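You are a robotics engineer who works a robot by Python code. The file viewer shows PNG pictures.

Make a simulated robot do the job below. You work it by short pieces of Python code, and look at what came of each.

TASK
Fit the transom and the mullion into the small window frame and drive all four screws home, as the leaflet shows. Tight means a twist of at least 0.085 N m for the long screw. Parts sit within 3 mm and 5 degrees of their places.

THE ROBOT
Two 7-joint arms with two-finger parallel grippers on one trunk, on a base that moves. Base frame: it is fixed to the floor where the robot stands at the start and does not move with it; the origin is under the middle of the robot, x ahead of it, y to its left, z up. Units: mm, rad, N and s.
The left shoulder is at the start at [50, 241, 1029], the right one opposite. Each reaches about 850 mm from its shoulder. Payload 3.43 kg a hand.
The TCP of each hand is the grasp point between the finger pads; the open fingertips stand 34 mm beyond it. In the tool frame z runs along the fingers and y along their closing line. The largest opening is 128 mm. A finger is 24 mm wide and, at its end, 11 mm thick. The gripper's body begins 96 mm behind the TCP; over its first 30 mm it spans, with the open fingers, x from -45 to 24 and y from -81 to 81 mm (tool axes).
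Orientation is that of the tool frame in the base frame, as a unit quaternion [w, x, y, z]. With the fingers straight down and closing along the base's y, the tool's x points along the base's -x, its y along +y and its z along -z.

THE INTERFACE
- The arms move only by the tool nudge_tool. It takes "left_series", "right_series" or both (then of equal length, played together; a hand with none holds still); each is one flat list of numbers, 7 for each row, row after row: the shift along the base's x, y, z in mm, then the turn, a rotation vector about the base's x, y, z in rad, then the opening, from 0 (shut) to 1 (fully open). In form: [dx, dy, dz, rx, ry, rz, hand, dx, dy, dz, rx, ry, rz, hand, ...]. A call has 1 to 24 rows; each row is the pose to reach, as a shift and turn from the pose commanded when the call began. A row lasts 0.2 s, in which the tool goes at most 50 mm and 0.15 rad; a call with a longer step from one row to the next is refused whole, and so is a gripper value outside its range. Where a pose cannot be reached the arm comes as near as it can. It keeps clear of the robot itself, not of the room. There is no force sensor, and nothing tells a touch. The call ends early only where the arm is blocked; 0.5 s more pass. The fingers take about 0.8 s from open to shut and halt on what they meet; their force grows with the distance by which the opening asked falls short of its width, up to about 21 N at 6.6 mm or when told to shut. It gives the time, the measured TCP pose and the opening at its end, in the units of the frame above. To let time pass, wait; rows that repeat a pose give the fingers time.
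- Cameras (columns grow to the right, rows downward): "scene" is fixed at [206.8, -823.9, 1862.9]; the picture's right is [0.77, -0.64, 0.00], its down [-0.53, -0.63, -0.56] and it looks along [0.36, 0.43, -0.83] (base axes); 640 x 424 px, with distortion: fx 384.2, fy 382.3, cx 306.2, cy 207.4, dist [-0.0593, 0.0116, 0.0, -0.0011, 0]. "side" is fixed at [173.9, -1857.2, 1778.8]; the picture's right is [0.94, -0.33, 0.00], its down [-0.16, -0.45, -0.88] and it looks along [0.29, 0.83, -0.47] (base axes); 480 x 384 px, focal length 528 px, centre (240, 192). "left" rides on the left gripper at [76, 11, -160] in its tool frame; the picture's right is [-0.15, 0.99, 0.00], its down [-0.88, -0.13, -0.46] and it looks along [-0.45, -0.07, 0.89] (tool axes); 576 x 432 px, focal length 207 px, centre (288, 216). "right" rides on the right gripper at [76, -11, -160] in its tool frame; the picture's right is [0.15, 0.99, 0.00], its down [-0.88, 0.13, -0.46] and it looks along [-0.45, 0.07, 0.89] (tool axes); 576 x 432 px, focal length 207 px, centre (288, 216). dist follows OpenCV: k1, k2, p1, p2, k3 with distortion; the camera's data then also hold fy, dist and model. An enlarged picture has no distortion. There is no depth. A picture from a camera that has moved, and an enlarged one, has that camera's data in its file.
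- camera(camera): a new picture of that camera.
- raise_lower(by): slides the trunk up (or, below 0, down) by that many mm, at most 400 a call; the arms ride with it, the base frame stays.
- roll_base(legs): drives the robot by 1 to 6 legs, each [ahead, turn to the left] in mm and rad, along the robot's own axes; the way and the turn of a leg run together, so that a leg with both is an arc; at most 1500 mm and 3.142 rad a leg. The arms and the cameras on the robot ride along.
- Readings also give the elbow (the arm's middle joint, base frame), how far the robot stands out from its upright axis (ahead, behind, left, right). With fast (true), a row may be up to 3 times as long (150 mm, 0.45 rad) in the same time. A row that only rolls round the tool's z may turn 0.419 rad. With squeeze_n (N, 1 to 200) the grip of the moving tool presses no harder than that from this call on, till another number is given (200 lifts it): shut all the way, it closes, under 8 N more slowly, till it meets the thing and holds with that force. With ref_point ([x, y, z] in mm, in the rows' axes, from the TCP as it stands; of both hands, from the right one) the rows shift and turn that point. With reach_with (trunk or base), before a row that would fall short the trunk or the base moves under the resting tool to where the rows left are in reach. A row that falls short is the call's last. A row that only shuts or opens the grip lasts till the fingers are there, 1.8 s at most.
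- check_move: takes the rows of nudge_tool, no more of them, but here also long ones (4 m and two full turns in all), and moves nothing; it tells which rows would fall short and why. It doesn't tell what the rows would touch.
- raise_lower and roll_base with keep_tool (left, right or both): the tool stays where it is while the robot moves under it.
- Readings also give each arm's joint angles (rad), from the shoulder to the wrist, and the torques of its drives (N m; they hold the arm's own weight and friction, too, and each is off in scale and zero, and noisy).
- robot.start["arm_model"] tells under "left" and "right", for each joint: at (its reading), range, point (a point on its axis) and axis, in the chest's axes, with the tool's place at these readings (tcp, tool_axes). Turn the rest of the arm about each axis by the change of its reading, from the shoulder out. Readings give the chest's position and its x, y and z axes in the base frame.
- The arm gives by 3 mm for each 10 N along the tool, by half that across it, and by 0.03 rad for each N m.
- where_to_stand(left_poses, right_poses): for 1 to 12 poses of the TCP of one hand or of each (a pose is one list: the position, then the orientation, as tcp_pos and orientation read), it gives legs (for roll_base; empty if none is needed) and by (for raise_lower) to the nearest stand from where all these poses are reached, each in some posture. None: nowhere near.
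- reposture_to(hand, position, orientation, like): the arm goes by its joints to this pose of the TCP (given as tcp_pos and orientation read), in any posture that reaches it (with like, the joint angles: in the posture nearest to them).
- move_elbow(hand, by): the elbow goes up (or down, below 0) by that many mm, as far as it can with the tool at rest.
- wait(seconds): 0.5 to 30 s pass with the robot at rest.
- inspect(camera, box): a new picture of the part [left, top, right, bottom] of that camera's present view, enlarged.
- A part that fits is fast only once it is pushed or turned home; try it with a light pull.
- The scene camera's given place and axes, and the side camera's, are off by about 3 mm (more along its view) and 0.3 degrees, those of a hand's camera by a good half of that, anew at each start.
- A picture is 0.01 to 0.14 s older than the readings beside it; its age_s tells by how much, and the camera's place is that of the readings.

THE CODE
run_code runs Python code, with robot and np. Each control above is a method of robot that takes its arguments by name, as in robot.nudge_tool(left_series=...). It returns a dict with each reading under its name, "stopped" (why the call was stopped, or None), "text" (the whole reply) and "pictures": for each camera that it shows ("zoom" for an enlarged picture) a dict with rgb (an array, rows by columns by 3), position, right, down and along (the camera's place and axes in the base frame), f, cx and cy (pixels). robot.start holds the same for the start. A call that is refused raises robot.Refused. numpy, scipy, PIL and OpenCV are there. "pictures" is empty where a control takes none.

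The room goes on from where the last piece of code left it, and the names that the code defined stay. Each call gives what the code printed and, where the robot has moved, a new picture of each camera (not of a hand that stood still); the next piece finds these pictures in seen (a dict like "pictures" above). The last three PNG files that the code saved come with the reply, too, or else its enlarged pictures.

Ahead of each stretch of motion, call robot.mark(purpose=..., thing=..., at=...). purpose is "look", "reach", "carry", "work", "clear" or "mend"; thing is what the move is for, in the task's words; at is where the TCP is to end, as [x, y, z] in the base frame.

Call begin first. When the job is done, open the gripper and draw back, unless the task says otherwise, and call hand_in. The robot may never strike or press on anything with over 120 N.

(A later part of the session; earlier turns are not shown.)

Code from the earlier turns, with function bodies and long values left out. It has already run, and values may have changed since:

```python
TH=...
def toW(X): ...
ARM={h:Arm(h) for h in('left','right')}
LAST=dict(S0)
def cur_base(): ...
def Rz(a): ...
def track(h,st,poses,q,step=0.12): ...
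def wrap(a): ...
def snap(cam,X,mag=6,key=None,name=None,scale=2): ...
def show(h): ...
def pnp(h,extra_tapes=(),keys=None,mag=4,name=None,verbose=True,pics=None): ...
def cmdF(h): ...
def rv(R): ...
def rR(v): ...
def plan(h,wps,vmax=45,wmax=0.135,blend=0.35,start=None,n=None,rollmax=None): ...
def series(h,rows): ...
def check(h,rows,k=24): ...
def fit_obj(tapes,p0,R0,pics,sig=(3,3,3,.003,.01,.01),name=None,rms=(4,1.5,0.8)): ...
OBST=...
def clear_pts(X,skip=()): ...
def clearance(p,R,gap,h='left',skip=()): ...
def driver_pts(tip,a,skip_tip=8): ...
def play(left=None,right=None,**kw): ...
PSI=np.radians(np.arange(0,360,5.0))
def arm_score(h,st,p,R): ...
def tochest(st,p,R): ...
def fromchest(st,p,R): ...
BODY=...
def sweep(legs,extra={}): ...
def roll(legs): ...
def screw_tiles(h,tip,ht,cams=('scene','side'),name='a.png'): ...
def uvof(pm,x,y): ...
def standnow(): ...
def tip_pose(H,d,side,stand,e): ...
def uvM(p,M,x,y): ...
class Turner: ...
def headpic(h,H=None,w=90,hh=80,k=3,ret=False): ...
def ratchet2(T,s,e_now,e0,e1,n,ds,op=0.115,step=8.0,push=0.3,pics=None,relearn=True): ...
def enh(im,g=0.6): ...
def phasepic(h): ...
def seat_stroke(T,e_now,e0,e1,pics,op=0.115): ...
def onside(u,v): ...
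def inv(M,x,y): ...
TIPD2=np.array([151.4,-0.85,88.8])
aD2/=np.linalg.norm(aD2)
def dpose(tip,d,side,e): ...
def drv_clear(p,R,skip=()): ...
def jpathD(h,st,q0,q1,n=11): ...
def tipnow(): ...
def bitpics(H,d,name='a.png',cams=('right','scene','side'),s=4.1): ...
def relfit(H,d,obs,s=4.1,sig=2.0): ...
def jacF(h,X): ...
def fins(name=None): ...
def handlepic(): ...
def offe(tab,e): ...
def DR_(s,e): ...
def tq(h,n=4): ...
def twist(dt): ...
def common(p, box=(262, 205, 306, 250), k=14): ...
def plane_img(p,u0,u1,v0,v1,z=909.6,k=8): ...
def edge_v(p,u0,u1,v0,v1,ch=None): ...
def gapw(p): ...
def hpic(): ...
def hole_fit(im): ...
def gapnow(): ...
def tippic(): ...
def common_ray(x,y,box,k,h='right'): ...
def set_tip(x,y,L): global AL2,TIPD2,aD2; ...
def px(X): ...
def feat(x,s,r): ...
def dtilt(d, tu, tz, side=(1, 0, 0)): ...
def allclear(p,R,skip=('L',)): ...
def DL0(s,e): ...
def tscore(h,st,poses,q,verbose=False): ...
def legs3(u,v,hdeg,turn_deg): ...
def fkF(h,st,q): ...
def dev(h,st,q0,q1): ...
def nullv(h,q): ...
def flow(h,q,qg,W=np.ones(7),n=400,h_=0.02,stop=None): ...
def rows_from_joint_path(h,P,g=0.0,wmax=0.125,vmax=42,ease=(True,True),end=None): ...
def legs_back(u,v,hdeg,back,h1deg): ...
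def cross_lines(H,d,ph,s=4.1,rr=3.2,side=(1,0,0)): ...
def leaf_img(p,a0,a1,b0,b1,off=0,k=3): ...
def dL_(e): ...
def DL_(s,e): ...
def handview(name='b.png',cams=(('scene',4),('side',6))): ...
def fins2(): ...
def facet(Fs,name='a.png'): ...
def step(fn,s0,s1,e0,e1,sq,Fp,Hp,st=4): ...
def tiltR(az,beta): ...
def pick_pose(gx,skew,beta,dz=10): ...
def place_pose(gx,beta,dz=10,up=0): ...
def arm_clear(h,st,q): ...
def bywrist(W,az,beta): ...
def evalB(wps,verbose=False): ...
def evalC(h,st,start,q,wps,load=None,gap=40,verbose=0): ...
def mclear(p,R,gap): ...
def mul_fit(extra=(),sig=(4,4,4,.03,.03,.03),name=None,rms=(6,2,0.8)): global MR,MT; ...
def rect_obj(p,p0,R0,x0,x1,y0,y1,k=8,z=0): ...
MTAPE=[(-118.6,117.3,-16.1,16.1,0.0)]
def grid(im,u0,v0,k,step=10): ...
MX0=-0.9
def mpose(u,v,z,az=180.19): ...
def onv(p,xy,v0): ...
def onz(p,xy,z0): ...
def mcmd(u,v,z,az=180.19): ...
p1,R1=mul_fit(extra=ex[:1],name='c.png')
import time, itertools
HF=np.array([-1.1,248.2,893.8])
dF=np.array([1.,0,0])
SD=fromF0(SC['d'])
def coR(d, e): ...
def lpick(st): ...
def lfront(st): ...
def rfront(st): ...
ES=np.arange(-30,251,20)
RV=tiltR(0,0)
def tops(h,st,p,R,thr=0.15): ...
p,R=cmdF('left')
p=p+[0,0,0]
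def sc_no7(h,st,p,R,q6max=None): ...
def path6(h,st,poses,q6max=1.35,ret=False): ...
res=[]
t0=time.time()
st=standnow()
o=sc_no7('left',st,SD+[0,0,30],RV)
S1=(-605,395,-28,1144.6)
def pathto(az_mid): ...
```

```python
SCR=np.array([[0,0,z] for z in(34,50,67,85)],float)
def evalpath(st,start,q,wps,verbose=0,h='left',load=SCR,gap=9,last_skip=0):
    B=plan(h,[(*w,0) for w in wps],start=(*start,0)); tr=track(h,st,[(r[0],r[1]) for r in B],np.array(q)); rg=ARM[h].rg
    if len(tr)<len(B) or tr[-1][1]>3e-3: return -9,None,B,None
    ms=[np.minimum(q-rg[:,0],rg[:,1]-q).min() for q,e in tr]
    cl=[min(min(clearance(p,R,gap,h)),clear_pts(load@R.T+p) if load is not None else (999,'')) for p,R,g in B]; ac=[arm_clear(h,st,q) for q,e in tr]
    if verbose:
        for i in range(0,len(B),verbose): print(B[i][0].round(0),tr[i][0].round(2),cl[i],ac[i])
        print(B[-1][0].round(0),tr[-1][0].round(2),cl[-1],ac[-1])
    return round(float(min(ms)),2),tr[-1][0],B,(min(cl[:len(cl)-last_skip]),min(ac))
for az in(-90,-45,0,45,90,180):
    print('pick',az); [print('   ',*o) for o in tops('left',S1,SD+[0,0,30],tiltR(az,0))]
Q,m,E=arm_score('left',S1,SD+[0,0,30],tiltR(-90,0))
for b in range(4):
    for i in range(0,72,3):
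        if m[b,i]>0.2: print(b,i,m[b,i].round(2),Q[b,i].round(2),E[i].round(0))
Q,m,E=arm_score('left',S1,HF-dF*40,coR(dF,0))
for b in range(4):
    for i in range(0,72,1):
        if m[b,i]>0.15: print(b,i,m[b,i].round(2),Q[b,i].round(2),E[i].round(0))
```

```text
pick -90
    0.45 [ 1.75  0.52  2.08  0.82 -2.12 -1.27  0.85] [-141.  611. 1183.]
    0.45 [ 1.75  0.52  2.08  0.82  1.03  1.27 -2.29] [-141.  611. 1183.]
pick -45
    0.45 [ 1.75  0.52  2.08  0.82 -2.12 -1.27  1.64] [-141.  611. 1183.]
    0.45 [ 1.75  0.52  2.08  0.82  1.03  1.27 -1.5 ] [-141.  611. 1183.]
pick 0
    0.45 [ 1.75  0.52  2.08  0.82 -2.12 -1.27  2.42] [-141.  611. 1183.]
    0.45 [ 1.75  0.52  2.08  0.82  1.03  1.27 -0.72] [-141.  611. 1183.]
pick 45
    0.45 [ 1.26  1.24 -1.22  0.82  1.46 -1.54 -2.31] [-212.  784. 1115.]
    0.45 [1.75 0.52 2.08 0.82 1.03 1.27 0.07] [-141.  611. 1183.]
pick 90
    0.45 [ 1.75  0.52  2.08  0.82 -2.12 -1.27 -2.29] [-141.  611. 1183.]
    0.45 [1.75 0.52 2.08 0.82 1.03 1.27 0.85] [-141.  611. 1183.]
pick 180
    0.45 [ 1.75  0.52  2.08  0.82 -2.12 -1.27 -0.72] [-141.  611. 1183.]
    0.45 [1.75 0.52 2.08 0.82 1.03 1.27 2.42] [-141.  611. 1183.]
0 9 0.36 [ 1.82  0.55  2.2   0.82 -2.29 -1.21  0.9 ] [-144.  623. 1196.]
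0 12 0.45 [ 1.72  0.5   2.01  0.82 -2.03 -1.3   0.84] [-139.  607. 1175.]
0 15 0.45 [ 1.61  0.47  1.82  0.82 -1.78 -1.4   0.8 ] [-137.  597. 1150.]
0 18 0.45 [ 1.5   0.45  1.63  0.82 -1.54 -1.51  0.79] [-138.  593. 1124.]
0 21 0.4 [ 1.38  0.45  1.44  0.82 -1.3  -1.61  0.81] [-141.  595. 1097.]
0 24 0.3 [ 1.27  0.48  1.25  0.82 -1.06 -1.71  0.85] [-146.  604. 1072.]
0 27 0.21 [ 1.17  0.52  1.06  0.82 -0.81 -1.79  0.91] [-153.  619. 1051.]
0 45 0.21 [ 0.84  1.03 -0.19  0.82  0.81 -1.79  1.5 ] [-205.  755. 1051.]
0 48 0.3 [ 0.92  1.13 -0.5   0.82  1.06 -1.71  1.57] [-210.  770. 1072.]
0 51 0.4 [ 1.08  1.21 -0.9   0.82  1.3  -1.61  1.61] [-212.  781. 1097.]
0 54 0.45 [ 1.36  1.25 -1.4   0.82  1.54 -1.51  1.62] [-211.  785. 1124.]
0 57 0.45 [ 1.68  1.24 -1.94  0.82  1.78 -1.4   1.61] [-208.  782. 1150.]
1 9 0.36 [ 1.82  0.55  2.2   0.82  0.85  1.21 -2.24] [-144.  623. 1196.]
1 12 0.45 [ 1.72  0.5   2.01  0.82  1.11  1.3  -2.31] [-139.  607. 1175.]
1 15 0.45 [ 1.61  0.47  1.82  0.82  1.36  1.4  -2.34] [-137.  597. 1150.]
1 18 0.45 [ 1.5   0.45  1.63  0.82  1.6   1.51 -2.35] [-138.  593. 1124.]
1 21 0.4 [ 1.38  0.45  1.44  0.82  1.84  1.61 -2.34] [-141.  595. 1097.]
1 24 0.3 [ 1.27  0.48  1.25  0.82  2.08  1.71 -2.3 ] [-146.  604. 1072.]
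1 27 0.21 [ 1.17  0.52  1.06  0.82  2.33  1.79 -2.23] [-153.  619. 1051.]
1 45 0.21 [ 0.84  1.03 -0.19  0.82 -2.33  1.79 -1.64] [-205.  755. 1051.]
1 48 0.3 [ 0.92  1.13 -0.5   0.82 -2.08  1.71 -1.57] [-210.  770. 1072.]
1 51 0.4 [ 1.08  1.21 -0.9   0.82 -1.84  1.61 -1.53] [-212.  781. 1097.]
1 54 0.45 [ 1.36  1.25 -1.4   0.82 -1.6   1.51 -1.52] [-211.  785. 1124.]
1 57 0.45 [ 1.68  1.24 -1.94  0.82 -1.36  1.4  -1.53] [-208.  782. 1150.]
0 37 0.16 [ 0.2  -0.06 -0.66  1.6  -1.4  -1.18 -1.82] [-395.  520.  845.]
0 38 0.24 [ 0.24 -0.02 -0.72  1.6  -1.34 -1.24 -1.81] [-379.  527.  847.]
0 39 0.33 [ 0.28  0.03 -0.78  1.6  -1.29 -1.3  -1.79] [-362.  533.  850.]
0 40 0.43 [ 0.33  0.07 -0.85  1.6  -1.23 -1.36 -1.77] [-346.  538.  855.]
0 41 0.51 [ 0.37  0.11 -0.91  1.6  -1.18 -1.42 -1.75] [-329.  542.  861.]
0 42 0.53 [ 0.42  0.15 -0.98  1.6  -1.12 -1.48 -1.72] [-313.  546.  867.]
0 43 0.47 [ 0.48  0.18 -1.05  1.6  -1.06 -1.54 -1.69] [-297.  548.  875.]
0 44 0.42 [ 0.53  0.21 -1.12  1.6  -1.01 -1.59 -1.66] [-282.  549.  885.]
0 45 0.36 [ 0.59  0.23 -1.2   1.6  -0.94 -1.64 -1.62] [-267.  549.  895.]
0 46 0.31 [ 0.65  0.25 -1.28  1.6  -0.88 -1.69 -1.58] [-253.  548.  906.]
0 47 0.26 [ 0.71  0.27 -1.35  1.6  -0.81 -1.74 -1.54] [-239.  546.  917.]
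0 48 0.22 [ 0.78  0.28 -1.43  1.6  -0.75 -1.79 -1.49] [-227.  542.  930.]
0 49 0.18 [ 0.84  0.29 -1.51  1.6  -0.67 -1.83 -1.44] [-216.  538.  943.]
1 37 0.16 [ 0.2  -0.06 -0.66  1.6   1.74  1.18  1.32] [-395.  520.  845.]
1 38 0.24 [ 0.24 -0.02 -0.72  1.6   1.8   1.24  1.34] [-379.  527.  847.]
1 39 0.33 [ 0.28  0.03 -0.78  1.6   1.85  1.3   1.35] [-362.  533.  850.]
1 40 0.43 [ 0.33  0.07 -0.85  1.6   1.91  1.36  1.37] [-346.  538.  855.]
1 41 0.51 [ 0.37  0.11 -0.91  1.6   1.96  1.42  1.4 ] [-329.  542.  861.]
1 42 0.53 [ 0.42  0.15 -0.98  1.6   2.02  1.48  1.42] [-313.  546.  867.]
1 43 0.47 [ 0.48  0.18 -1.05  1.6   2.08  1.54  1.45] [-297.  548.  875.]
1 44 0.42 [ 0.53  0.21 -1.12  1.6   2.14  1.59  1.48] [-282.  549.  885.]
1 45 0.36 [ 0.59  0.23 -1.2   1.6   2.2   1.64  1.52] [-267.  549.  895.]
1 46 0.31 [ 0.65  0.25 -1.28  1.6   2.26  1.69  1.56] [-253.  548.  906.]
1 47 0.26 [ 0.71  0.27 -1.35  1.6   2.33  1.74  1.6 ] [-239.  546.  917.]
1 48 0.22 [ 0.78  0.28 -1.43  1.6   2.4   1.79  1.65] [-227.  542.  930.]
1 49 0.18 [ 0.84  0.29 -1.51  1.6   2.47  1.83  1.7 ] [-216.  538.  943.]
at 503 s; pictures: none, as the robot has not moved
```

```python
RV=tiltR(0,0)
Qp_,mp_,Ep_=arm_score('left',S1,SD+[0,0,30],RV)
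Qf_,mf_,Ef_=arm_score('left',S1,HF-dF*(34+85),coR(dF,0))
qf=Qf_[1,40]; print(qf.round(2),mf_[1,40])
for i in(15,18,21):
    q0=Qp_[1,i]
    tr=track('left',S1,[(SD+[0,0,z],RV) for z in(50,70,90)],q0.copy()); q1=tr[-1][0]
    print('start',q0.round(2),q1.round(2))
    for f in np.linspace(0,1,9):
        q=q1*(1-f)+qf*f; p,R=fkF('left',S1,q); print('  ',p.round(0),R[:,2].round(2),R[:,0].round(2),min(clearance(p,R,9)),clear_pts(SCR@R.T+p),arm_clear('left',S1,q))
```

```text
[ 0.28  0.08 -1.05  1.72  1.86  1.58  1.36] 0.07505038207408411
start [ 1.61  0.47  1.82  0.82  1.36  1.4  -0.77] [ 1.72  0.45  1.74  0.83  1.31  1.49 -0.77]
   [ 89. 789. 928.] [ 0.  0. -1.] [ 1. -0.  0.] (55.6, 'sd') (4.6, 'sd') (151, 'body')
   [ 49. 873. 960.] [-0.11  0.36 -0.93] [0.94 0.34 0.02] (97.5, 'sb') (86.5, 'block') (146, 'body')
   [  39.  904. 1031.] [-0.14  0.67 -0.72] [0.83 0.48 0.29] (182.1, 'sb') (189.9, 'table') (138, 'body')
   [  59.  872. 1105.] [-0.07  0.9  -0.44] [0.7  0.36 0.62] (222.5, 'L') (224.5, 'leaf') (127, 'body')
   [  92.  780. 1148.] [ 0.12  0.98 -0.14] [0.54 0.06 0.84] (201.3, 'L') (250.1, 'leaf') (113, 'body')
   [ 113.  645. 1140.] [0.39 0.92 0.1 ] [ 0.3  -0.23  0.93] (161.7, 'F') (240.4, 'L') (96, 'body')
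   [  95.  494. 1080.] [0.68 0.7  0.21] [ 0.05 -0.33  0.94] (90.5, 'F') (187.7, 'L') (78, 'body')
   [ 18. 353. 988.] [0.91 0.38 0.17] [-0.09 -0.22  0.97] (46.8, 'F') (84.5, 'F') (65, 'body')
   [-120.  248.  894.] [1. 0. 0.] [-0.  0.  1.] (85.6, 'F') (34.6, 'F') (3, 'body')
start [ 1.5   0.45  1.63  0.82  1.6   1.51 -0.78] [ 1.61  0.45  1.55  0.83  1.55  1.6  -0.79]
   [ 89. 789. 928.] [ 0.  0. -1.] [ 1. -0.  0.] (55.6, 'sd') (4.6, 'sd') (151, 'body')
   [ 63. 857. 962.] [-0.08  0.37 -0.93] [0.95 0.3  0.04] (91.6, 'sb') (76.5, 'sb') (144, 'body')
   [  62.  876. 1025.] [-0.09  0.68 -0.73] [0.86 0.42 0.29] (160.2, 'sb') (163.0, 'sb') (135, 'body')
   [  82.  837. 1085.] [ 0.01  0.89 -0.45] [0.75 0.29 0.59] (188.7, 'L') (203.8, 'leaf') (124, 'body')
   [ 109.  745. 1116.] [ 0.2   0.97 -0.17] [0.59 0.02 0.81] (165.6, 'L') (227.9, 'leaf') (109, 'body')
   [ 120.  618. 1104.] [0.45 0.89 0.06] [ 0.35 -0.24  0.91] (136.2, 'F') (198.2, 'L') (93, 'body')
   [  92.  477. 1050.] [0.72 0.68 0.16] [ 0.1  -0.33  0.94] (68.1, 'F') (160.2, 'L') (77, 'body')
   [ 12. 347. 971.] [0.92 0.36 0.14] [-0.06 -0.23  0.97] (42.2, 'F') (66.4, 'F') (64, 'body')
   [-120.  248.  894.] [1. 0. 0.] [-0.  0.  1.] (85.6, 'F') (34.6, 'F') (3, 'body')
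start [ 1.38  0.45  1.44  0.82  1.84  1.61 -0.77] [ 1.49  0.46  1.36  0.83  1.79  1.7  -0.77]
   [ 89. 789. 928.] [ 0.  0. -1.] [ 1. -0.  0.] (55.6, 'sd') (4.6, 'sd') (152, 'body')
   [ 74. 841. 961.] [-0.06  0.37 -0.93] [0.96 0.26 0.04] (85.9, 'sb') (60.5, 'sb') (144, 'body')
   [  79.  848. 1013.] [-0.04  0.68 -0.73] [0.89 0.36 0.28] (139.7, 'sb') (134.3, 'sb') (134, 'body')
   [ 100.  804. 1061.] [ 0.07  0.88 -0.47] [0.79 0.24 0.56] (151.6, 'L') (185.7, 'leaf') (122, 'body')
   [ 120.  714. 1082.] [ 0.26  0.94 -0.2 ] [ 0.64 -0.01  0.77] (131.2, 'L') (208.5, 'leaf') (106, 'F')
   [ 122.  594. 1067.] [0.51 0.86 0.01] [ 0.4  -0.25  0.88] (107.5, 'F') (157.2, 'L') (85, 'F')
   [  87.  463. 1020.] [0.75 0.65 0.11] [ 0.15 -0.33  0.93] (46.5, 'F') (133.7, 'L') (74, 'F')
   [  6. 342. 955.] [0.93 0.35 0.1 ] [-0.02 -0.23  0.97] (27.7, 'F') (48.4, 'F') (64, 'body')
   [-120.  248.  894.] [1. 0. 0.] [-0.  0.  1.] (85.6, 'F') (34.6, 'F') (3, 'body')
at 503 s; pictures: none, as the robot has not moved
```

```python
res=[]
for u,v,h in itertools.product((-660,-640,-620,-600),(340,370,400,430),(-40,-34,-28,-22)):
    st=(u,v,h,1144.6)
    o=sc_no7('left',st,HF-dF*(34+68),coR(dF,0),1.5); o2=sc_no7('left',st,HF-dF*(36),coR(dF,0),1.35)
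    a=np.minimum(o[1],o2[1]).max()
    o=sc_no7('left',st,SD+[0,0,30],RV); b=-9 if o is None else o[1].max()
    c=rfront(st); cc=np.array(c); fine=np.arange(-30,251); ok=np.interp(fine,ES,np.maximum(cc,-0.5))>0.22
    res.append((round(min(a,b,0.4)+0.002*ok.sum(),2),st,round(a,2),round(b,2),fine[ok].min() if ok.any() else 0,fine[ok].max() if ok.any() else 0))
res.sort(key=lambda r:-r[0])
for r in res[:12]: print(r[0],r[1],float(r[2]),float(r[3]),int(r[4]),int(r[5]))
```

```text
0.66 (-620, 430, -22, 1144.6) 0.29 0.29 49 233
0.65 (-600, 430, -22, 1144.6) 0.24 0.46 48 249
0.64 (-620, 430, -28, 1144.6) 0.3 0.43 54 224
0.64 (-600, 400, -22, 1144.6) 0.25 0.39 54 250
0.61 (-600, 430, -28, 1144.6) 0.25 0.57 53 232
0.58 (-640, 430, -34, 1144.6) 0.31 0.38 67 201
0.58 (-620, 400, -28, 1144.6) 0.25 0.35 61 228
0.57 (-600, 370, -22, 1144.6) 0.19 0.29 60 249
0.56 (-640, 430, -28, 1144.6) 0.35 0.24 56 213
0.56 (-600, 340, -28, 1144.6) 0.24 0.3 75 233
0.55 (-620, 370, -40, 1144.6) 0.31 0.4 90 209
0.55 (-620, 370, -34, 1144.6) 0.28 0.34 79 214
at 503 s; pictures: none, as the robot has not moved
```

```python
from scipy.optimize import minimize
S1=(-620,425,-26,1144.6)
Qp_,mp_,Ep_=arm_score('left',S1,SD+[0,0,30],RV)
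PREF=(HF-dF*(34+68),coR(dF,0))
def wps_from(x):
    return [(SD+[0,0,75],RV),(SD+[0,0,110]+x[0:3]*0,RV)][:1]+[(np.array([70,760,990.])+x[0:3]*100,rR(x[3:6])@tiltR(0,0)@np.eye(3)),(np.array([-60,430,990.])+x[6:9]*100,rR(x[9:12])@coR(dF,0)),PREF]
def cost(x,q0,verbose=0):
    wps=wps_from(x); m,q,B,cl=evalpath(S1,(SD+[0,0,30],RV),q0,wps,verbose=verbose)
    if q is None: return 100
    cls=[min(min(clearance(p,R,9,'left',('sd',))),clear_pts(SCR@R.T+p,('sd','block')))[0] for p,R,g in B[3:-2]]
    tr=track('left',S1,[(HF-dF*s,coR(dF,0)) for s in(70,36)],q.copy()); qe=tr[-1][0]
    L=sum(max(np.linalg.norm(a[0]-b[0])/45,np.linalg.norm(rv(a[1]@b[1].T))/0.135) for a,b in zip(B[:-1],B[1:]))
    c=0.1*L+20*max(0,0.25-m)+0.1*max(0,45-min(cls))+0.1*max(0,22-cl[1][0])+10*max(0,abs(qe[5])-1.33)
    if verbose: print('L',L,'m',m,'cl',min(cls),cl[1],'qe',qe.round(2))
    return c
best=None; t0=time.time()
for i in(14,17,20):
    q0=Qp_[1,i]; x0=np.array([0,0,0,0.7,-0.1,0.15, 0,0,0,0.1,0.3,0.7]); print(i,q0.round(2),mp_[1,i].round(2),cost(x0,q0))
print(time.time()-t0)
cost(x0,Qp_[1,17],2)
```

```text
14 [ 1.63  0.41  1.9   0.72  1.27  1.38 -0.65] 0.38 17.922266707039988
17 [ 1.53  0.39  1.69  0.72  1.51  1.47 -0.66] 0.38 17.922266707039988
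20 [ 1.43  0.39  1.48  0.72  1.76  1.57 -0.66] 0.38 17.922266707039988
0.633324384689331
[ 89. 789. 881.] [ 1.56  0.39  1.68  0.73  1.5   1.49 -0.67] (-16.3, 'block') (144, 'body')
[ 85. 783. 930.] [ 1.61  0.23  1.57  0.92  1.43  1.48 -0.66] (8.0, 'sd') (123, 'body')
[ 78. 772. 959.] [ 1.55  0.02  1.44  1.1   1.34  1.39 -0.56] (44.9, 'sd') (96, 'body')
[ 66. 748. 982.] [ 1.47 -0.17  1.33  1.26  1.27  1.31 -0.44] (76.6, 'sd') (68, 'body')
[ 41. 688. 990.] [ 1.11 -0.32  0.85  1.55  1.59  1.47 -0.35] (83.6, 'F') (34, 'body')
[ 10. 608. 990.] [ 0.76 -0.36  0.38  1.79  1.77  1.6  -0.09] (44.0, 'F') (-1, 'body')
[-21. 529. 990.] [ 0.52 -0.37  0.01  1.86  1.75  1.64  0.27] (39.9, 'F') (-18, 'body')
[-50. 452. 985.] [ 0.38 -0.37 -0.27  1.79  1.64  1.63  0.62] (49.0, 'F') (-21, 'body')
[-71. 382. 964.] [ 0.26 -0.35 -0.46  1.72  1.6   1.54  0.88] (37.6, 'F') (-50, 'body')
[-87. 318. 931.] [ 0.17 -0.28 -0.6   1.67  1.63  1.38  1.08] (12.4, 'F') (-49, 'body')
[-101.  258.  899.] [ 0.16 -0.21 -0.72  1.56  1.62  1.24  1.3 ] (15.4, 'F') (-28, 'body')
[-103.  248.  894.] [ 0.16 -0.2  -0.74  1.53  1.62  1.21  1.34] (17.6, 'F') (-25, 'body')
L 18.922667070399864 m 0.03 cl 9.7 (-59, 'body') qe [ 0.29 -0.17 -0.63  1.42  1.7   1.12  1.37]
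at 503 s; pictures: none, as the robot has not moved
```

```python
def cost2(y,verbose=0):
    x=y[:12]; fi=np.clip(18+y[12]*10,13,23.99); i=int(fi); f=fi-i; q0=Qp_[1,i]*(1-f)+Qp_[1,i+1]*f
    wps=wps_from(x); B=plan('left',[(*w,0) for w in wps],start=(SD+[0,0,30],RV,0),vmax=70,wmax=0.21); tr=track('left',S1,[(r[0],r[1]) for r in B]+[(HF-dF*36,coR(dF,0))],q0.copy())
    if len(tr)<len(B)+1 or tr[-1][1]>3e-3: return 100
    rg=ARM['left'].rg; m=min(np.minimum(q-rg[:,0],rg[:,1]-q).min() for q,e in tr); qe=tr[-1][0]
    cls=min(min(min(clearance(p,R,9,'left',('sd','sb','block'))),clear_pts(SCR@R.T+p,('sd','sb','block')))[0] for p,R,g in B[1:-2])
    cb=min(clear_pts(SCR@R.T+p,tuple(k for k in OBST if k not in('sb','block')))[0] for p,R,g in B[2:])
    ac=min(arm_clear('left',S1,q)[0] for q,e in tr[3:])
    L=sum(max(np.linalg.norm(a[0]-b[0])/45,np.linalg.norm(rv(a[1]@b[1].T))/0.135) for a,b in zip(B[:-1],B[1:]))
    c=0.1*L+20*max(0,0.25-m)+0.1*max(0,40-cls)+0.1*max(0,25-cb)+0.1*max(0,20-ac)+10*max(0,abs(qe[5])-1.35)
    if verbose: print('L',L,'m',m,'cl',cls,cb,ac,'qe',qe.round(2),'q0',q0.round(2)); return q0
    return c
rng=np.random.default_rng(0)
y=np.array([0.3,0,0.3,0.7,-0.1,0.15, 1.0,0,0.2,0.1,0.1,0.6,0.]); cb_=cost2(y); t0=time.time(); sg=0.2; n=0
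while time.time()-t0<45:
    z=y+rng.normal(size=13)*sg*(rng.random(13)<0.4); c=cost2(z); n+=1
    if c<cb_: y,cb_=z,c
    if n%150==0: sg*=0.7
print(n,cb_,y.round(2)); q0=cost2(y,1); evalpath(S1,(SD+[0,0,30],RV),q0,wps_from(y[:12]),verbose=2)[0]
```

```text
381 11.137725454545134 [-1.07  0.64  0.44  0.22 -0.44  0.35  0.01 -0.07  1.08 -0.48  0.28  0.68  0.84]
L 19.37725454545133 m 0.02999999999999997 cl 37.0 76.6 -25 qe [ 0.37 -0.09 -0.76  1.42  1.82  1.24  1.39] q0 [ 1.31  0.42  1.21  0.72  2.09  1.68 -0.61]
[ 89. 789. 879.] [ 1.32  0.42  1.2   0.73  2.08  1.7  -0.62] (-13.8, 'block') (145, 'body')
[ 61. 797. 940.] [ 1.33  0.27  1.14  1.15  2.05  1.8  -0.75] (24.4, 'sd') (126, 'body')
[  4. 812. 994.] [ 1.29  0.12  1.07  1.65  2.03  1.83 -0.86] (95.0, 'sb') (104, 'body')
[ -34.  791. 1035.] [ 1.26 -0.04  0.98  1.99  2.02  1.81 -0.82] (148.6, 'sb') (81, 'body')
[ -43.  711. 1052.] [ 1.18 -0.33  0.83  2.19  1.97  1.71 -0.57] (140.3, 'F') (37, 'body')
[ -48.  622. 1066.] [ 0.86 -0.37  0.37  2.25  2.    1.82 -0.08] (105.4, 'F') (7, 'body')
[ -53.  533. 1080.] [ 0.7  -0.37 -0.02  2.15  1.89  1.83  0.39] (122.8, 'F') (-11, 'body')
[ -60.  451. 1081.] [ 0.63 -0.37 -0.28  1.98  1.8   1.82  0.76] (134.4, 'F') (-19, 'body')
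[ -70.  383. 1048.] [ 0.49 -0.35 -0.48  1.86  1.76  1.72  0.99] (113.2, 'F') (-20, 'body')
[-83. 329. 988.] [ 0.32 -0.25 -0.65  1.79  1.78  1.57  1.14] (64.2, 'F') (-32, 'body')
[-96. 275. 925.] [ 0.25 -0.14 -0.8   1.64  1.77  1.42  1.28] (15.9, 'F') (-9, 'body')
[-103.  248.  894.] [ 0.25 -0.11 -0.86  1.53  1.74  1.34  1.36] (17.6, 'F') (-5, 'body')
[-103.  248.  894.] [ 0.25 -0.11 -0.86  1.53  1.74  1.34  1.36] (17.6, 'F') (-5, 'body')
at 503 s; pictures: none, as the robot has not moved
```

```python
def setup(az):
    global Qp_,mp_,Ep_,RV
    RV=tiltR(az,0); Qp_,mp_,Ep_=arm_score('left',S1,SD+[0,0,30],RV)
def startq(b,fi):
    i=int(fi); f=fi-i; return Qp_[b,i]*(1-f)+Qp_[b,i+1]*f
def wps_from(x):
    return [(SD+[0,0,75],RV),(np.array([70,760,990.])+x[0:3]*100,rR(x[3:6])@RV),(np.array([-40,430,990.])+x[6:9]*100,rR(x[9:12])@coR(dF,0)),PREF]
def cost2(y,b=0,verbose=0):
    x=y[:12]; q0=startq(b,np.clip(50+y[12]*10,42,56.9))
    wps=wps_from(x); B=plan('left',[(*w,0) for w in wps],start=(SD+[0,0,30],RV,0),vmax=70,wmax=0.21); tr=track('left',S1,[(r[0],r[1]) for r in B]+[(HF-dF*36,coR(dF,0))],q0.copy())
    if len(tr)<len(B)+1 or tr[-1][1]>3e-3: return 100
    rg=ARM['left'].rg; m=min(np.minimum(q-rg[:,0],rg[:,1]-q).min() for q,e in tr); qe=tr[-1][0]; sing=min(abs(q[5]) for q,e in tr)
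    cls=min(min(min(clearance(p,R,9,'left',('sd','sb','block'))),clear_pts(SCR@R.T+p,('sd','sb','block')))[0] for p,R,g in B[1:-2])
    cb=min(clear_pts(SCR@R.T+p,tuple(k for k in OBST if k not in('sb','block')))[0] for p,R,g in B[2:])
    ac=min(arm_clear('left',S1,q)[0] for q,e in tr[3:])
    L=sum(max(np.linalg.norm(a[0]-b[0])/45,np.linalg.norm(rv(a[1]@b[1].T))/0.135) for a,b in zip(B[:-1],B[1:]))
    c=0.1*L+20*max(0,0.2-m)+0.1*max(0,40-cls)+0.1*max(0,25-cb)+0.1*max(0,20-ac)+10*max(0,abs(qe[5])-1.35)+5*max(0,0.4-sing)
    if verbose: print('L',L,'m',m,'cl',cls,cb,ac,'qe',qe.round(2),'q0',q0.round(2)); return q0
    return c
setup(60); print(Qp_[0,50].round(2),mp_[0,42:57].round(2))
y=np.array([0,0,0.,0,-0.4,-0.3, 0,0,0.,0,0.4,0.3,0.]); cb_=cost2(y); t0=time.time(); sg=0.2; n=0
while time.time()-t0<45:
    z=y+rng.normal(size=13)*sg*(rng.random(13)<0.4); c=cost2(z); n+=1
    if c<cb_: y,cb_=z,c
    if n%150==0: sg*=0.7
print(n,cb_,y.round(2)); q0=cost2(y,0,1); evalpath(S1,(SD+[0,0,30],RV),q0,wps_from(y[:12]),verbose=2)[0]
```

```text
[ 1.19  1.06 -0.93  0.72  1.22 -1.63 -2.04] [0.19 0.21 0.23 0.25 0.27 0.3  0.32 0.35 0.38 0.38 0.38 0.38 0.38 0.38 0.38]
488 9.135538787359891 [-1.51 -0.96 -0.56  0.41 -0.29 -0.35 -1.4  -0.2  -0.67  0.01  0.45  0.3  -0.13]
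L 14.825862786279373 m 0.029999999999999805 cl 50.6 35.7 37 qe [ 1.59 -0.2  -2.54  1.42  0.54 -1.78 -0.6 ] q0 [ 1.13  1.03 -0.77  0.72  1.11 -1.67 -2.06]
[ 89. 789. 878.] [ 1.15  1.03 -0.77  0.73  1.1  -1.69 -2.06] (-12.9, 'block') (205, 'body')
[ 56. 765. 917.] [ 1.02  1.2  -0.72  1.19  1.17 -1.76 -1.85] (17.0, 'block') (219, 'body')
[-16. 712. 925.] [ 0.84  1.38 -0.72  1.81  1.16 -1.74 -1.54] (55.8, 'block') (204, 'F')
[-78. 651. 931.] [ 0.83  1.31 -0.79  2.22  0.98 -1.92 -1.31] (56.4, 'jFL') (227, 'body')
[-117.  572.  930.] [ 1.56  1.07 -1.72  2.39  0.92 -1.97 -0.9 ] (54.6, 'jFL') (152, 'body')
[-149.  489.  926.] [ 1.82  0.51 -2.14  2.36  1.04 -1.97 -0.46] (82.4, 'jFL') (99, 'body')
[-167.  405.  920.] [ 1.84  0.05 -2.26  2.17  1.11 -1.98 -0.31] (92.6, 'F') (80, 'body')
[-139.  325.  908.] [ 1.77 -0.19 -2.4   1.88  0.94 -1.96 -0.37] (56.5, 'F') (51, 'body')
[-107.  257.  895.] [ 1.65 -0.31 -2.54  1.58  0.73 -1.91 -0.47] (22.0, 'F') (38, 'body')
[-103.  248.  894.] [ 1.61 -0.31 -2.54  1.53  0.68 -1.91 -0.5 ] (17.6, 'F') (38, 'body')
at 503 s; pictures: none, as the robot has not moved
```

```python
def cost2(y,b=0,verbose=0):
    x=y[:12]; q0=startq(b,np.clip(36+y[12]*15,18,56.9))
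    wps=wps_from(x); B=plan('left',[(*w,0) for w in wps],start=(SD+[0,0,30],RV,0),vmax=70,wmax=0.21); tr=track('left',S1,[(r[0],r[1]) for r in B]+[(HF-dF*36,coR(dF,0))],q0.copy())
    if len(tr)<len(B)+1 or tr[-1][1]>3e-3: return 100
    rg=ARM['left'].rg; M=np.array([np.minimum(q-rg[:,0],rg[:,1]-q) for q,e in tr]); M[:,5]+=0.08; m=np.maximum(0,0.2-M).max(1).sum(); qe=tr[-1][0]; sing=min(abs(q[5]) for q,e in tr)
    cls=min(min(min(clearance(p,R,9,'left',('sd','sb','block'))),clear_pts(SCR@R.T+p,('sd','sb','block')))[0] for p,R,g in B[1:-2])
    cb=min(clear_pts(SCR@R.T+p,tuple(k for k in OBST if k not in('sb','block')))[0] for p,R,g in B[2:])
    ac=min(arm_clear('left',S1,q)[0] for q,e in tr[3:])
    L=sum(max(np.linalg.norm(a[0]-b[0])/45,np.linalg.norm(rv(a[1]@b[1].T))/0.135) for a,b in zip(B[:-1],B[1:]))
    c=0.1*L+10*m+0.1*max(0,40-cls)+0.1*max(0,25-cb)+0.1*max(0,20-ac)+10*max(0,abs(qe[5])-1.35)+5*max(0,0.4-sing)
    if verbose: print('L',L,'m',m,'cl',cls,cb,ac,'qe',qe.round(2),'q0',q0.round(2)); return q0
    return c
for b,az in((0,90),(1,0)):
    setup(az)
    for i in range(21,49,3): print(b,az,i,Qp_[b,i].round(2),mp_[b,i].round(2))
setup(0)
for b in(1,):
  for k in np.arange(-0.9,0.5,0.2):
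    y=np.array([0.3,0,0.3,0.7,-0.3,0.15, 1.0,0,0.2,0.1,0.1,0.6,k]); print(round(k,1),cost2(y,b)); cost2(y,b,1)
```

```text
0 90 21 [ 1.4   0.4   1.41  0.72 -1.3  -1.6  -2.22] 0.38
0 90 24 [ 1.31  0.42  1.21  0.72 -1.05 -1.68 -2.18] 0.32
0 90 27 [ 1.22  0.46  1.    0.72 -0.8  -1.76 -2.13] 0.25
0 90 30 [ 1.14  0.52  0.79  0.72 -0.54 -1.82 -2.05] 0.19
0 90 33 [ 1.07  0.59  0.58  0.72 -0.27 -1.86 -1.96] 0.15
0 90 36 [ 1.02  0.67  0.37  0.72  0.   -1.87 -1.87] 0.14
0 90 39 [ 0.99  0.76  0.14  0.72  0.27 -1.86 -1.77] 0.15
0 90 42 [ 0.98  0.85 -0.1   0.72  0.54 -1.82 -1.68] 0.19
0 90 45 [ 1.02  0.94 -0.38  0.72  0.8  -1.76 -1.6 ] 0.25
0 90 48 [ 1.1   1.01 -0.69  0.72  1.05 -1.68 -1.55] 0.32
1 0 21 [ 1.4   0.4   1.41  0.72  1.84  1.6  -0.65] 0.38
1 0 24 [ 1.31  0.42  1.21  0.72  2.09  1.68 -0.61] 0.32
1 0 27 [ 1.22  0.46  1.    0.72  2.34  1.76 -0.56] 0.25
1 0 30 [ 1.14  0.52  0.79  0.72  2.6   1.82 -0.48] 0.19
1 0 33 [ 1.07  0.59  0.58  0.72  2.87  1.86 -0.39] -0.01
1 0 36 [ 1.02  0.67  0.37  0.72 -3.14  1.87 -0.29] -0.28
1 0 39 [ 0.99  0.76  0.14  0.72 -2.87  1.86 -0.2 ] -0.01
1 0 42 [ 0.98  0.85 -0.1   0.72 -2.6   1.82 -0.11] 0.19
1 0 45 [ 1.02  0.94 -0.38  0.72 -2.34  1.76 -0.03] 0.25
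1 0 48 [ 1.1   1.01 -0.69  0.72 -2.09  1.68  0.02] 0.32
-0.9 29.160055182149147
L 19.75728697776054 m 1.5574326484373093 cl 6.9 35.5 -63 qe [ 0.22 -0.29 -0.48  1.42  1.54  0.98  1.36] q0 [ 1.35  0.41  1.31  0.72  1.96  1.64 -0.63]
-0.7 27.520343461480756
L 19.75728697776054 m 1.39346147637047 cl 6.9 35.5 -63 qe [ 0.22 -0.29 -0.48  1.42  1.54  0.98  1.36] q0 [ 1.26  0.44  1.1   0.72  2.21  1.72 -0.59]
-0.5 17.95623092702558
L 19.75728697776054 m 0.5670502229249527 cl 6.9 35.5 -50 qe [ 0.25 -0.24 -0.54  1.42  1.6   1.04  1.36] q0 [ 1.17  0.49  0.9   0.72  2.47  1.79 -0.52]
-0.3 11.085918456266533
L 19.75728697776054 m 0.2500189758490479 cl 6.9 35.5 -13 qe [ 0.34 -0.12 -0.71  1.42  1.78  1.19  1.38] q0 [ 1.1   0.55  0.69  0.72  2.73  1.84 -0.44]
-0.1 13.467388048100483
L 19.75728697776054 m 0.578165935032443 cl 6.9 35.5 -4 qe [ 0.37 -0.08 -0.77  1.42  1.83  1.25  1.39] q0 [ 1.04  0.63  0.47  0.72  3.01  1.86 -0.34]
0.1 26.597670954872207
L 19.75728697776054 m 1.6876087152846388 cl 6.9 35.5 47 qe [ 1.57 -0.17 -2.5   1.42 -2.65  1.79  2.51] q0 [ 1.    0.71  0.25  0.72 -3.01  1.86 -0.25]
0.3 24.943527374820718
L 19.75728697776054 m 1.5221943572795096 cl 6.9 35.5 47 qe [ 1.57 -0.17 -2.5   1.42 -2.65  1.79  2.51] q0 [ 0.98  0.8   0.02  0.72 -2.73  1.84 -0.15]
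at 503 s; pictures: none, as the robot has not moved
```

```python
def runopt(y,b,T=40,sg=0.2):
    cb_=cost2(y,b); t0=time.time(); n=0
    while time.time()-t0<T:
        z=y+rng.normal(size=13)*sg*(rng.random(13)<0.35); c=cost2(z,b); n+=1
        if c<cb_: y,cb_=z,c
        if n%150==0: sg*=0.7
    print(n,cb_,y.round(2)); return y
setup(90)
cand=[]
for k in np.arange(-0.4,0.6,0.1):
    y=np.array([0.1,0,0.3,0.55,-0.4,-0.2, 0.7,0,0.3,-0.3,0.2,0.5,k]); cand.append((cost2(y,0),k))
print(np.round(cand,2).tolist())
y[12]=min(cand)[1]; y=runopt(y,0,50)
q0=cost2(y,0,1); evalpath(S1,(SD+[0,0,30],RV),q0,wps_from(y[:12]),verbose=2)[0]
```

```text
[[6.82, -0.4], [6.92, -0.3], [7.19, -0.2], [7.21, -0.1], [7.74, -0.0], [21.14, 0.1], [21.04, 0.2], [20.89, 0.3], [20.65, 0.4], [19.77, 0.5]]
493 2.4883845381809544 [ 0.76  0.35  0.08  0.45 -0.62 -0.12 -0.14 -0.55  0.84  0.32  0.11  0.44 -0.32]
L 20.85343067432842 m 0.016432604196835343 cl 50.7 54.4 20 qe [ 0.47  0.01 -0.92  1.42 -1.17 -1.37 -1.7 ] q0 [ 1.11  0.54  0.71  0.72 -0.43 -1.84 -2.02]
[ 89. 789. 877.] [ 1.12  0.55  0.7   0.73 -0.44 -1.85 -2.02] (-11.8, 'block') (156, 'F')
[ 96. 790. 924.] [ 1.14  0.51  0.65  0.89 -0.46 -1.91 -2.06] (9.3, 'sd') (153, 'body')
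[116. 792. 954.] [ 1.03  0.43  0.61  1.17 -0.45 -1.82 -2.11] (61.0, 'sb') (140, 'body')
[132. 788. 982.] [ 0.92  0.37  0.56  1.38 -0.45 -1.69 -2.13] (102.5, 'leaf') (128, 'body')
[ 123.  750. 1004.] [ 0.79  0.29  0.45  1.61 -0.5  -1.63 -2.16] (128.9, 'leaf') (111, 'body')
[  90.  677. 1019.] [ 0.67  0.2   0.23  1.82 -0.64 -1.68 -2.21] (106.4, 'L') (90, 'body')
[  53.  599. 1033.] [ 0.59  0.14 -0.04  1.93 -0.82 -1.73 -2.27] (92.2, 'L') (76, 'body')
[  16.  521. 1047.] [ 0.57  0.1  -0.32  1.95 -1.   -1.79 -2.36] (114.3, 'L') (64, 'body')
[ -21.  443. 1061.] [ 0.6   0.04 -0.57  1.9  -1.15 -1.84 -2.49] (132.5, 'F') (51, 'body')
[ -53.  373. 1051.] [ 0.58 -0.02 -0.75  1.83 -1.21 -1.82 -2.51] (124.9, 'F') (38, 'body')
[-76. 318. 993.] [ 0.48 -0.03 -0.87  1.76 -1.21 -1.71 -2.25] (78.3, 'F') (35, 'body')
[-95. 269. 923.] [ 0.39 -0.02 -0.97  1.62 -1.23 -1.56 -1.9 ] (15.3, 'F') (26, 'body')
[-103.  248.  894.] [ 0.37 -0.02 -1.01  1.54 -1.25 -1.49 -1.75] (17.6, 'F') (21, 'body')
[-103.  248.  894.] [ 0.37 -0.02 -1.01  1.54 -1.25 -1.49 -1.75] (17.6, 'F') (21, 'body')
at 503 s; pictures: none, as the robot has not moved
```

```python
YF=y.copy(); QP0=q0.copy()
m_,qe_,BF,_=evalpath(S1,(SD+[0,0,30],RV),QP0,wps_from(YF[:12]))
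trF=track('left',S1,[(b[0],b[1]) for b in BF],QP0.copy())
st=standnow(); pL,RL=cmdF('left'); qL=np.array(LAST['left_joint angles'])
for k in(9,10,11,12):
    pc=tochest(S1,*BF[k][:2]); p,R=fromchest(st,*pc); print(k,p.round(0),R[:,2].round(2),R[:,0].round(2),trF[k][0].round(2))
up=(pL+[15,0,130],RL)
tr=track('left',st,[(pL+(up[0]-pL)*f,RL) for f in(0.25,.5,.75,1)],qL.copy()); q1=tr[-1][0]; print(q1.round(2),tr[-1][1])
k=11; qg=trF[k][0]
for f in np.linspace(0,1,11):
    q=q1*(1-f)+qg*f; p,R=fkF('left',st,q); print('  ',p.round(0),R[:,2].round(2),R[:,0].round(2),min(clearance(p,R,60)),arm_clear('left',st,q))
```

```text
9 [ 372.  133. 1012.] [ 0.74 -0.29 -0.61] [0.67 0.35 0.65] [ 0.72  0.24  0.35  1.72 -0.56 -1.65 -2.18]
10 [ 329.  128. 1019.] [ 0.78 -0.29 -0.55] [0.62 0.27 0.74] [ 0.67  0.2   0.23  1.82 -0.64 -1.68 -2.21]
11 [ 286.  123. 1026.] [ 0.82 -0.31 -0.48] [0.55 0.19 0.81] [ 0.62  0.17  0.1   1.89 -0.73 -1.7  -2.24]
12 [ 243.  117. 1033.] [ 0.85 -0.32 -0.42] [0.47 0.1  0.88] [ 0.59  0.14 -0.04  1.93 -0.82 -1.73 -2.27]
[-0.64  1.92  0.37  1.16  2.75 -1.74  1.2 ] 8.612899834071197e-05
   [ 225.  248. 1030.] [-0.76 -0.01 -0.65] [-0.65 -0.    0.76] (89.0, 'mullion') (206, 'L')
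   [269. 293. 973.] [-0.64  0.02 -0.77] [-0.73  0.33  0.61] (21.8, 'T') (190, 'L')
   [302. 324. 916.] [-0.5   0.05 -0.87] [-0.66  0.63  0.41] (-17.5, 'T') (152, 'leaf')
   [326. 336. 863.] [-0.34  0.06 -0.94] [-0.44  0.87  0.21] (-14.3, 'T') (121, 'L')
   [342. 327. 821.] [-0.17  0.04 -0.99] [-0.12  0.99  0.06] (0.2, 'table') (69, 'L')
   [351. 297. 796.] [ 0.02 -0.01 -1.  ] [ 0.24  0.97 -0.01] (-19.0, 'T') (21, 'L')
   [352. 252. 794.] [ 0.21 -0.09 -0.97] [0.55 0.83 0.04] (-18.4, 'T') (-14, 'L')
   [346. 201. 819.] [ 0.39 -0.19 -0.9 ] [0.75 0.63 0.19] (-18.2, 'T') (2, 'L')
   [333. 155. 870.] [ 0.56 -0.27 -0.78] [0.8  0.44 0.41] (-19.1, 'T') (25, 'F')
   [312. 126. 942.] [ 0.7  -0.32 -0.64] [0.71 0.29 0.64] (9.5, 'T') (-6, 'F')
   [ 286.  123. 1026.] [ 0.82 -0.31 -0.48] [0.55 0.19 0.81] (78.3, 'T') (-44, 'F')
at 503 s; pictures: none, as the robot has not moved
```

```python
def simrep(st,q1,qg,gap=20,v=True):
    lo=1e9; cl=(1e9,)
    for f in np.linspace(0,1,11):
        q=q1*(1-f)+qg*f; p,R=fkF('left',st,q); c=min(min(clearance(p,R,gap)),arm_clear('left',st,q)); lo=min(lo,p[2]); cl=min(cl,c)
        if v: print('  ',p.round(0),R[:,2].round(2),R[:,0].round(2),min(clearance(p,R,gap)),arm_clear('left',st,q))
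    return round(lo),cl
st=standnow()
k=6; qg=trF[k][0]; print(BF[k][0],qg.round(2))
for az,beta,P in [(180,30,(260,230,1060)),(150,15,(280,200,1050)),(120,10,(330,180,1040)),(60,20,(380,170,1030)),(20,35,(430,160,1020))]:
    wps=[(pL+[12,0,60],RL,0.5),(np.array(P,float),tiltR(az,beta),0.16)]
    B=plan('left',wps); tr=track('left',st,[(b[0],b[1]) for b in B],qL.copy()); q1=tr[-1][0]
    print(az,beta,len(B),len(tr),q1.round(2),'maxq5',max(q[4] for q,e in tr).round(2),fkF('left',S1,q1)[0].round(0),simrep(S1,q1,qg,v=False))
```

```text
[132.17  788.464 982.175] [ 0.92  0.37  0.56  1.38 -0.45 -1.69 -2.13]
180 30 6 6 [-0.53  2.06  0.33  1.13  2.55 -1.71  1.25] maxq5 2.82 [ -33.  674. 1060.] (929, (58.7, 'sb'))
150 15 9 9 [-0.7   2.25  0.4   1.04  2.4  -1.69  0.76] maxq5 2.82 [   3.  675. 1050.] (930, (67.7, 'sb'))
120 10 13 13 [-0.88  2.33  0.45  0.8   2.31 -1.7   0.12] maxq5 2.82 [  47.  706. 1040.] (903, (57.3, 'sb'))
60 20 19 6 [-1.12  2.24  0.39  0.73  2.83 -1.92  0.49] maxq5 2.83 [-36. 673. 977.] (849, (20.6, 'block'))
20 35 24 5 [-1.12  2.16  0.45  0.81  2.83 -1.9   0.66] maxq5 2.83 [-50. 668. 969.] (849, (16.8, 'block'))
at 503 s; pictures: none, as the robot has not moved
```

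```python
pL,RL=cmdF('left')
rows=[(pL,RL,0.5)]+plan('left',[(pL+[14,0,62],RL,0.5),(np.array([280,200,1050.]),tiltR(150,15),0.16)],start=(pL,RL,0.5),vmax=35)
t_=check('left',rows)
print([min(clearance(p,R,max(g*128,20),'left',('mullion',))) for p,R,g in rows])
if 'every row' in t_:
    robot.mark(purpose='clear',thing='mullion',at=toW([280,200,1050]).round(0).tolist())
    r=play(left=rows); show('left')
    ex=[snap('scene',toW([u,248,910]),6) for u in(70,220)]+[snap('side',toW([145,248,910]),6)]
    pm,Rm=fit_obj(MTAPE,p1,R1,ex,sig=(2,2,2,.01,.01,.01),rms=(2,.8),name='c.png')
    for x in (-125.2,125.2): print((pm+Rm@[MX0+x,0,0]).round(2))
```

```text
check left every row is in reach
[(12.0, 'T'), (17.5, 'T'), (30.9, 'T'), (47.4, 'T'), (49.4, 'T'), (51.0, 'T'), (61.0, 'T'), (75.5, 'T'), (90.4, 'T'), (100.6, 'T'), (104.1, 'T')]
left t=506.0 pos [ 281.1  199.8 1048.7] gap 24.8 q [-0.71  2.25  0.41  1.04  2.39 -1.69  0.76] elbow [ 234.  454. 1286.] | meas-cmd [ 1.1 -0.2 -1.3] [ 0.003 -0.001 -0.001] tq [11.56, 8.82, 4.32, -3.44, 0.33, -0.29, 0.12] chest [308.7, 179.0, 1144.6]
obj [144.71 247.67 910.23] [-0.006 -0.003 -0.002] sd [0.09 0.23 0.34] [0.004 0.004 0.003] [('scene', 159, 0.14), ('scene', 159, 0.14), ('side', 30, 0.15)]
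[270.81 248.04 910.43]
[ 20.41 247.3  910.03]
at 506 s; pictures: scene, left, side, c.png
```

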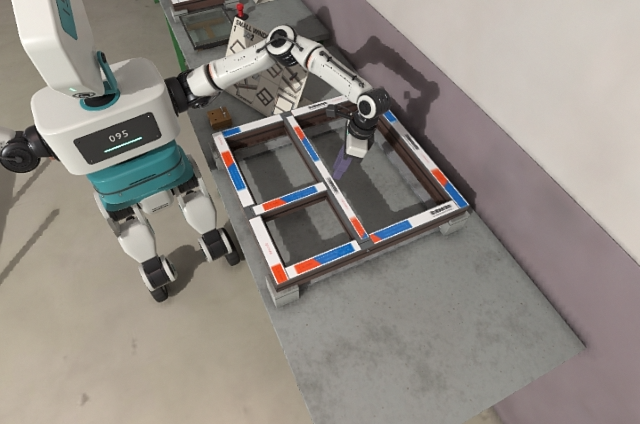

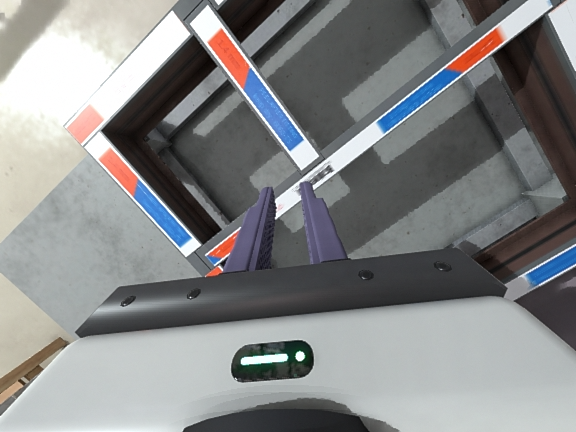

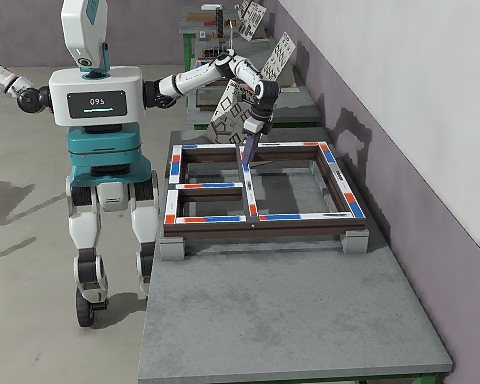

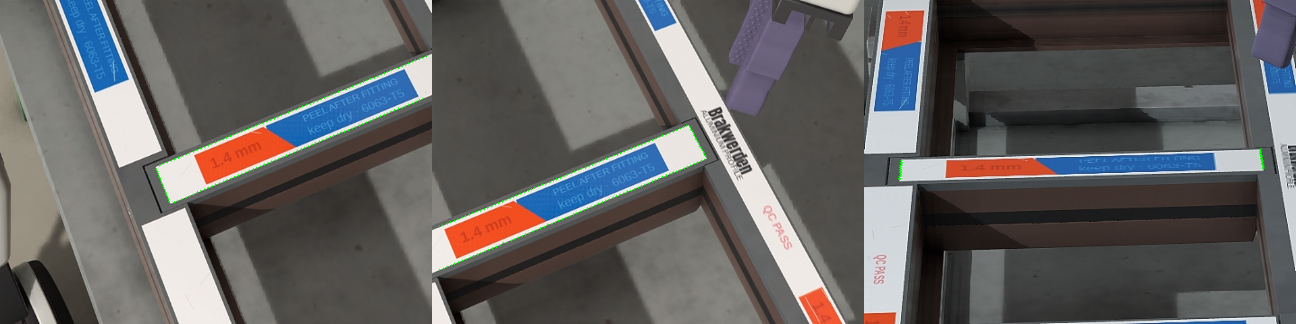

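```python
pnp('left')
ex2=[snap('left',toW([u,248,910]),3.5) for u in(40,150,260)]
pm,Rm=fit_obj(MTAPE,p1,R1,ex+ex2,sig=(2,2,2,.01,.01,.01),rms=(2,.8))
for x in (-125.2,125.2): print((pm+Rm@[MX0+x,0,0]).round(2))
a=snap('left',toW([265,248,910]),6,name='a.png'); b=snap('left',toW([30,248,910]),6,name='b.png')
def legs_park(u,v,hdeg,h1deg):
    x,y,h=cur_base(); h1=TH+np.radians(h1deg); H=TH+np.radians(hdeg); t=toW([u,v,0])[:2]
    L=np.linalg.solve(np.array([[np.cos(h1),np.cos(H)],[np.sin(h1),np.sin(H)]]),t-[x,y])
    return [[0.0,float(wrap(h1-h))],[float(L[0]),0.0],[0.0,float(wrap(H-h1))],[float(L[1]),0.0]]
DRV=driver_pts(TIPD2,aD2,0)
legs=legs_park(*S1[:3],-91); print(legs); sweep(legs,{'right':DRV})
print(BODY)
```

```text
pnp left N 745 med 0.26 pn [ 0.4  -0.5  -0.01] [0.002 0.001 0.   ] sd [0.12 0.18 0.1 ] [0.001 0.001 0.   ]
   true [ 280.76  199.84 1049.89] true-meas [-0.3   0.07  1.19] [-0.002  0.001 -0.   ] true-cmd [ 0.76 -0.16 -0.11] [ 0.001  0.    -0.001]
obj [144.72 247.87 909.97] [-0.007 -0.001 -0.001] sd [0.05 0.02 0.07] [0.004 0.001 0.   ] [('scene', 159, 0.11), ('scene', 159, 0.16), ('side', 30, 0.21), ('left', 117, 0.07), ('left', 127, 0.06), ('left', 84, 0.05)]
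[270.82 248.32 909.98]
[ 20.42 247.42 909.95]
[[0.0, -0.1274473189498595], [334.9574668423374, 0.0], [0.0, 1.1344640137963147], [-388.2140612117991, 0.0]]
end [-619.   426.6  -25.9 1144.6] {'left': (104.1, 'L'), 'left arm': (257.0, 'leaf'), 'right': (337.4, 'table'), 'right arm': (478.70000000000005, 'F'), 'right load': (319.2, 'table'), 'body_u': -65}
[[  10.  190.]
 [  10. -190.]
 [-190.  190.]
 [-190. -190.]
 [ -30.  195.]
 [ -30. -195.]
 [  60.  195.]
 [  60. -195.]
 [ 135.  110.]
 [ 135. -110.]
 [-280.    0.]
 [-280.  120.]
 [-280. -120.]]
at 506 s; pictures: a.png, b.png
```

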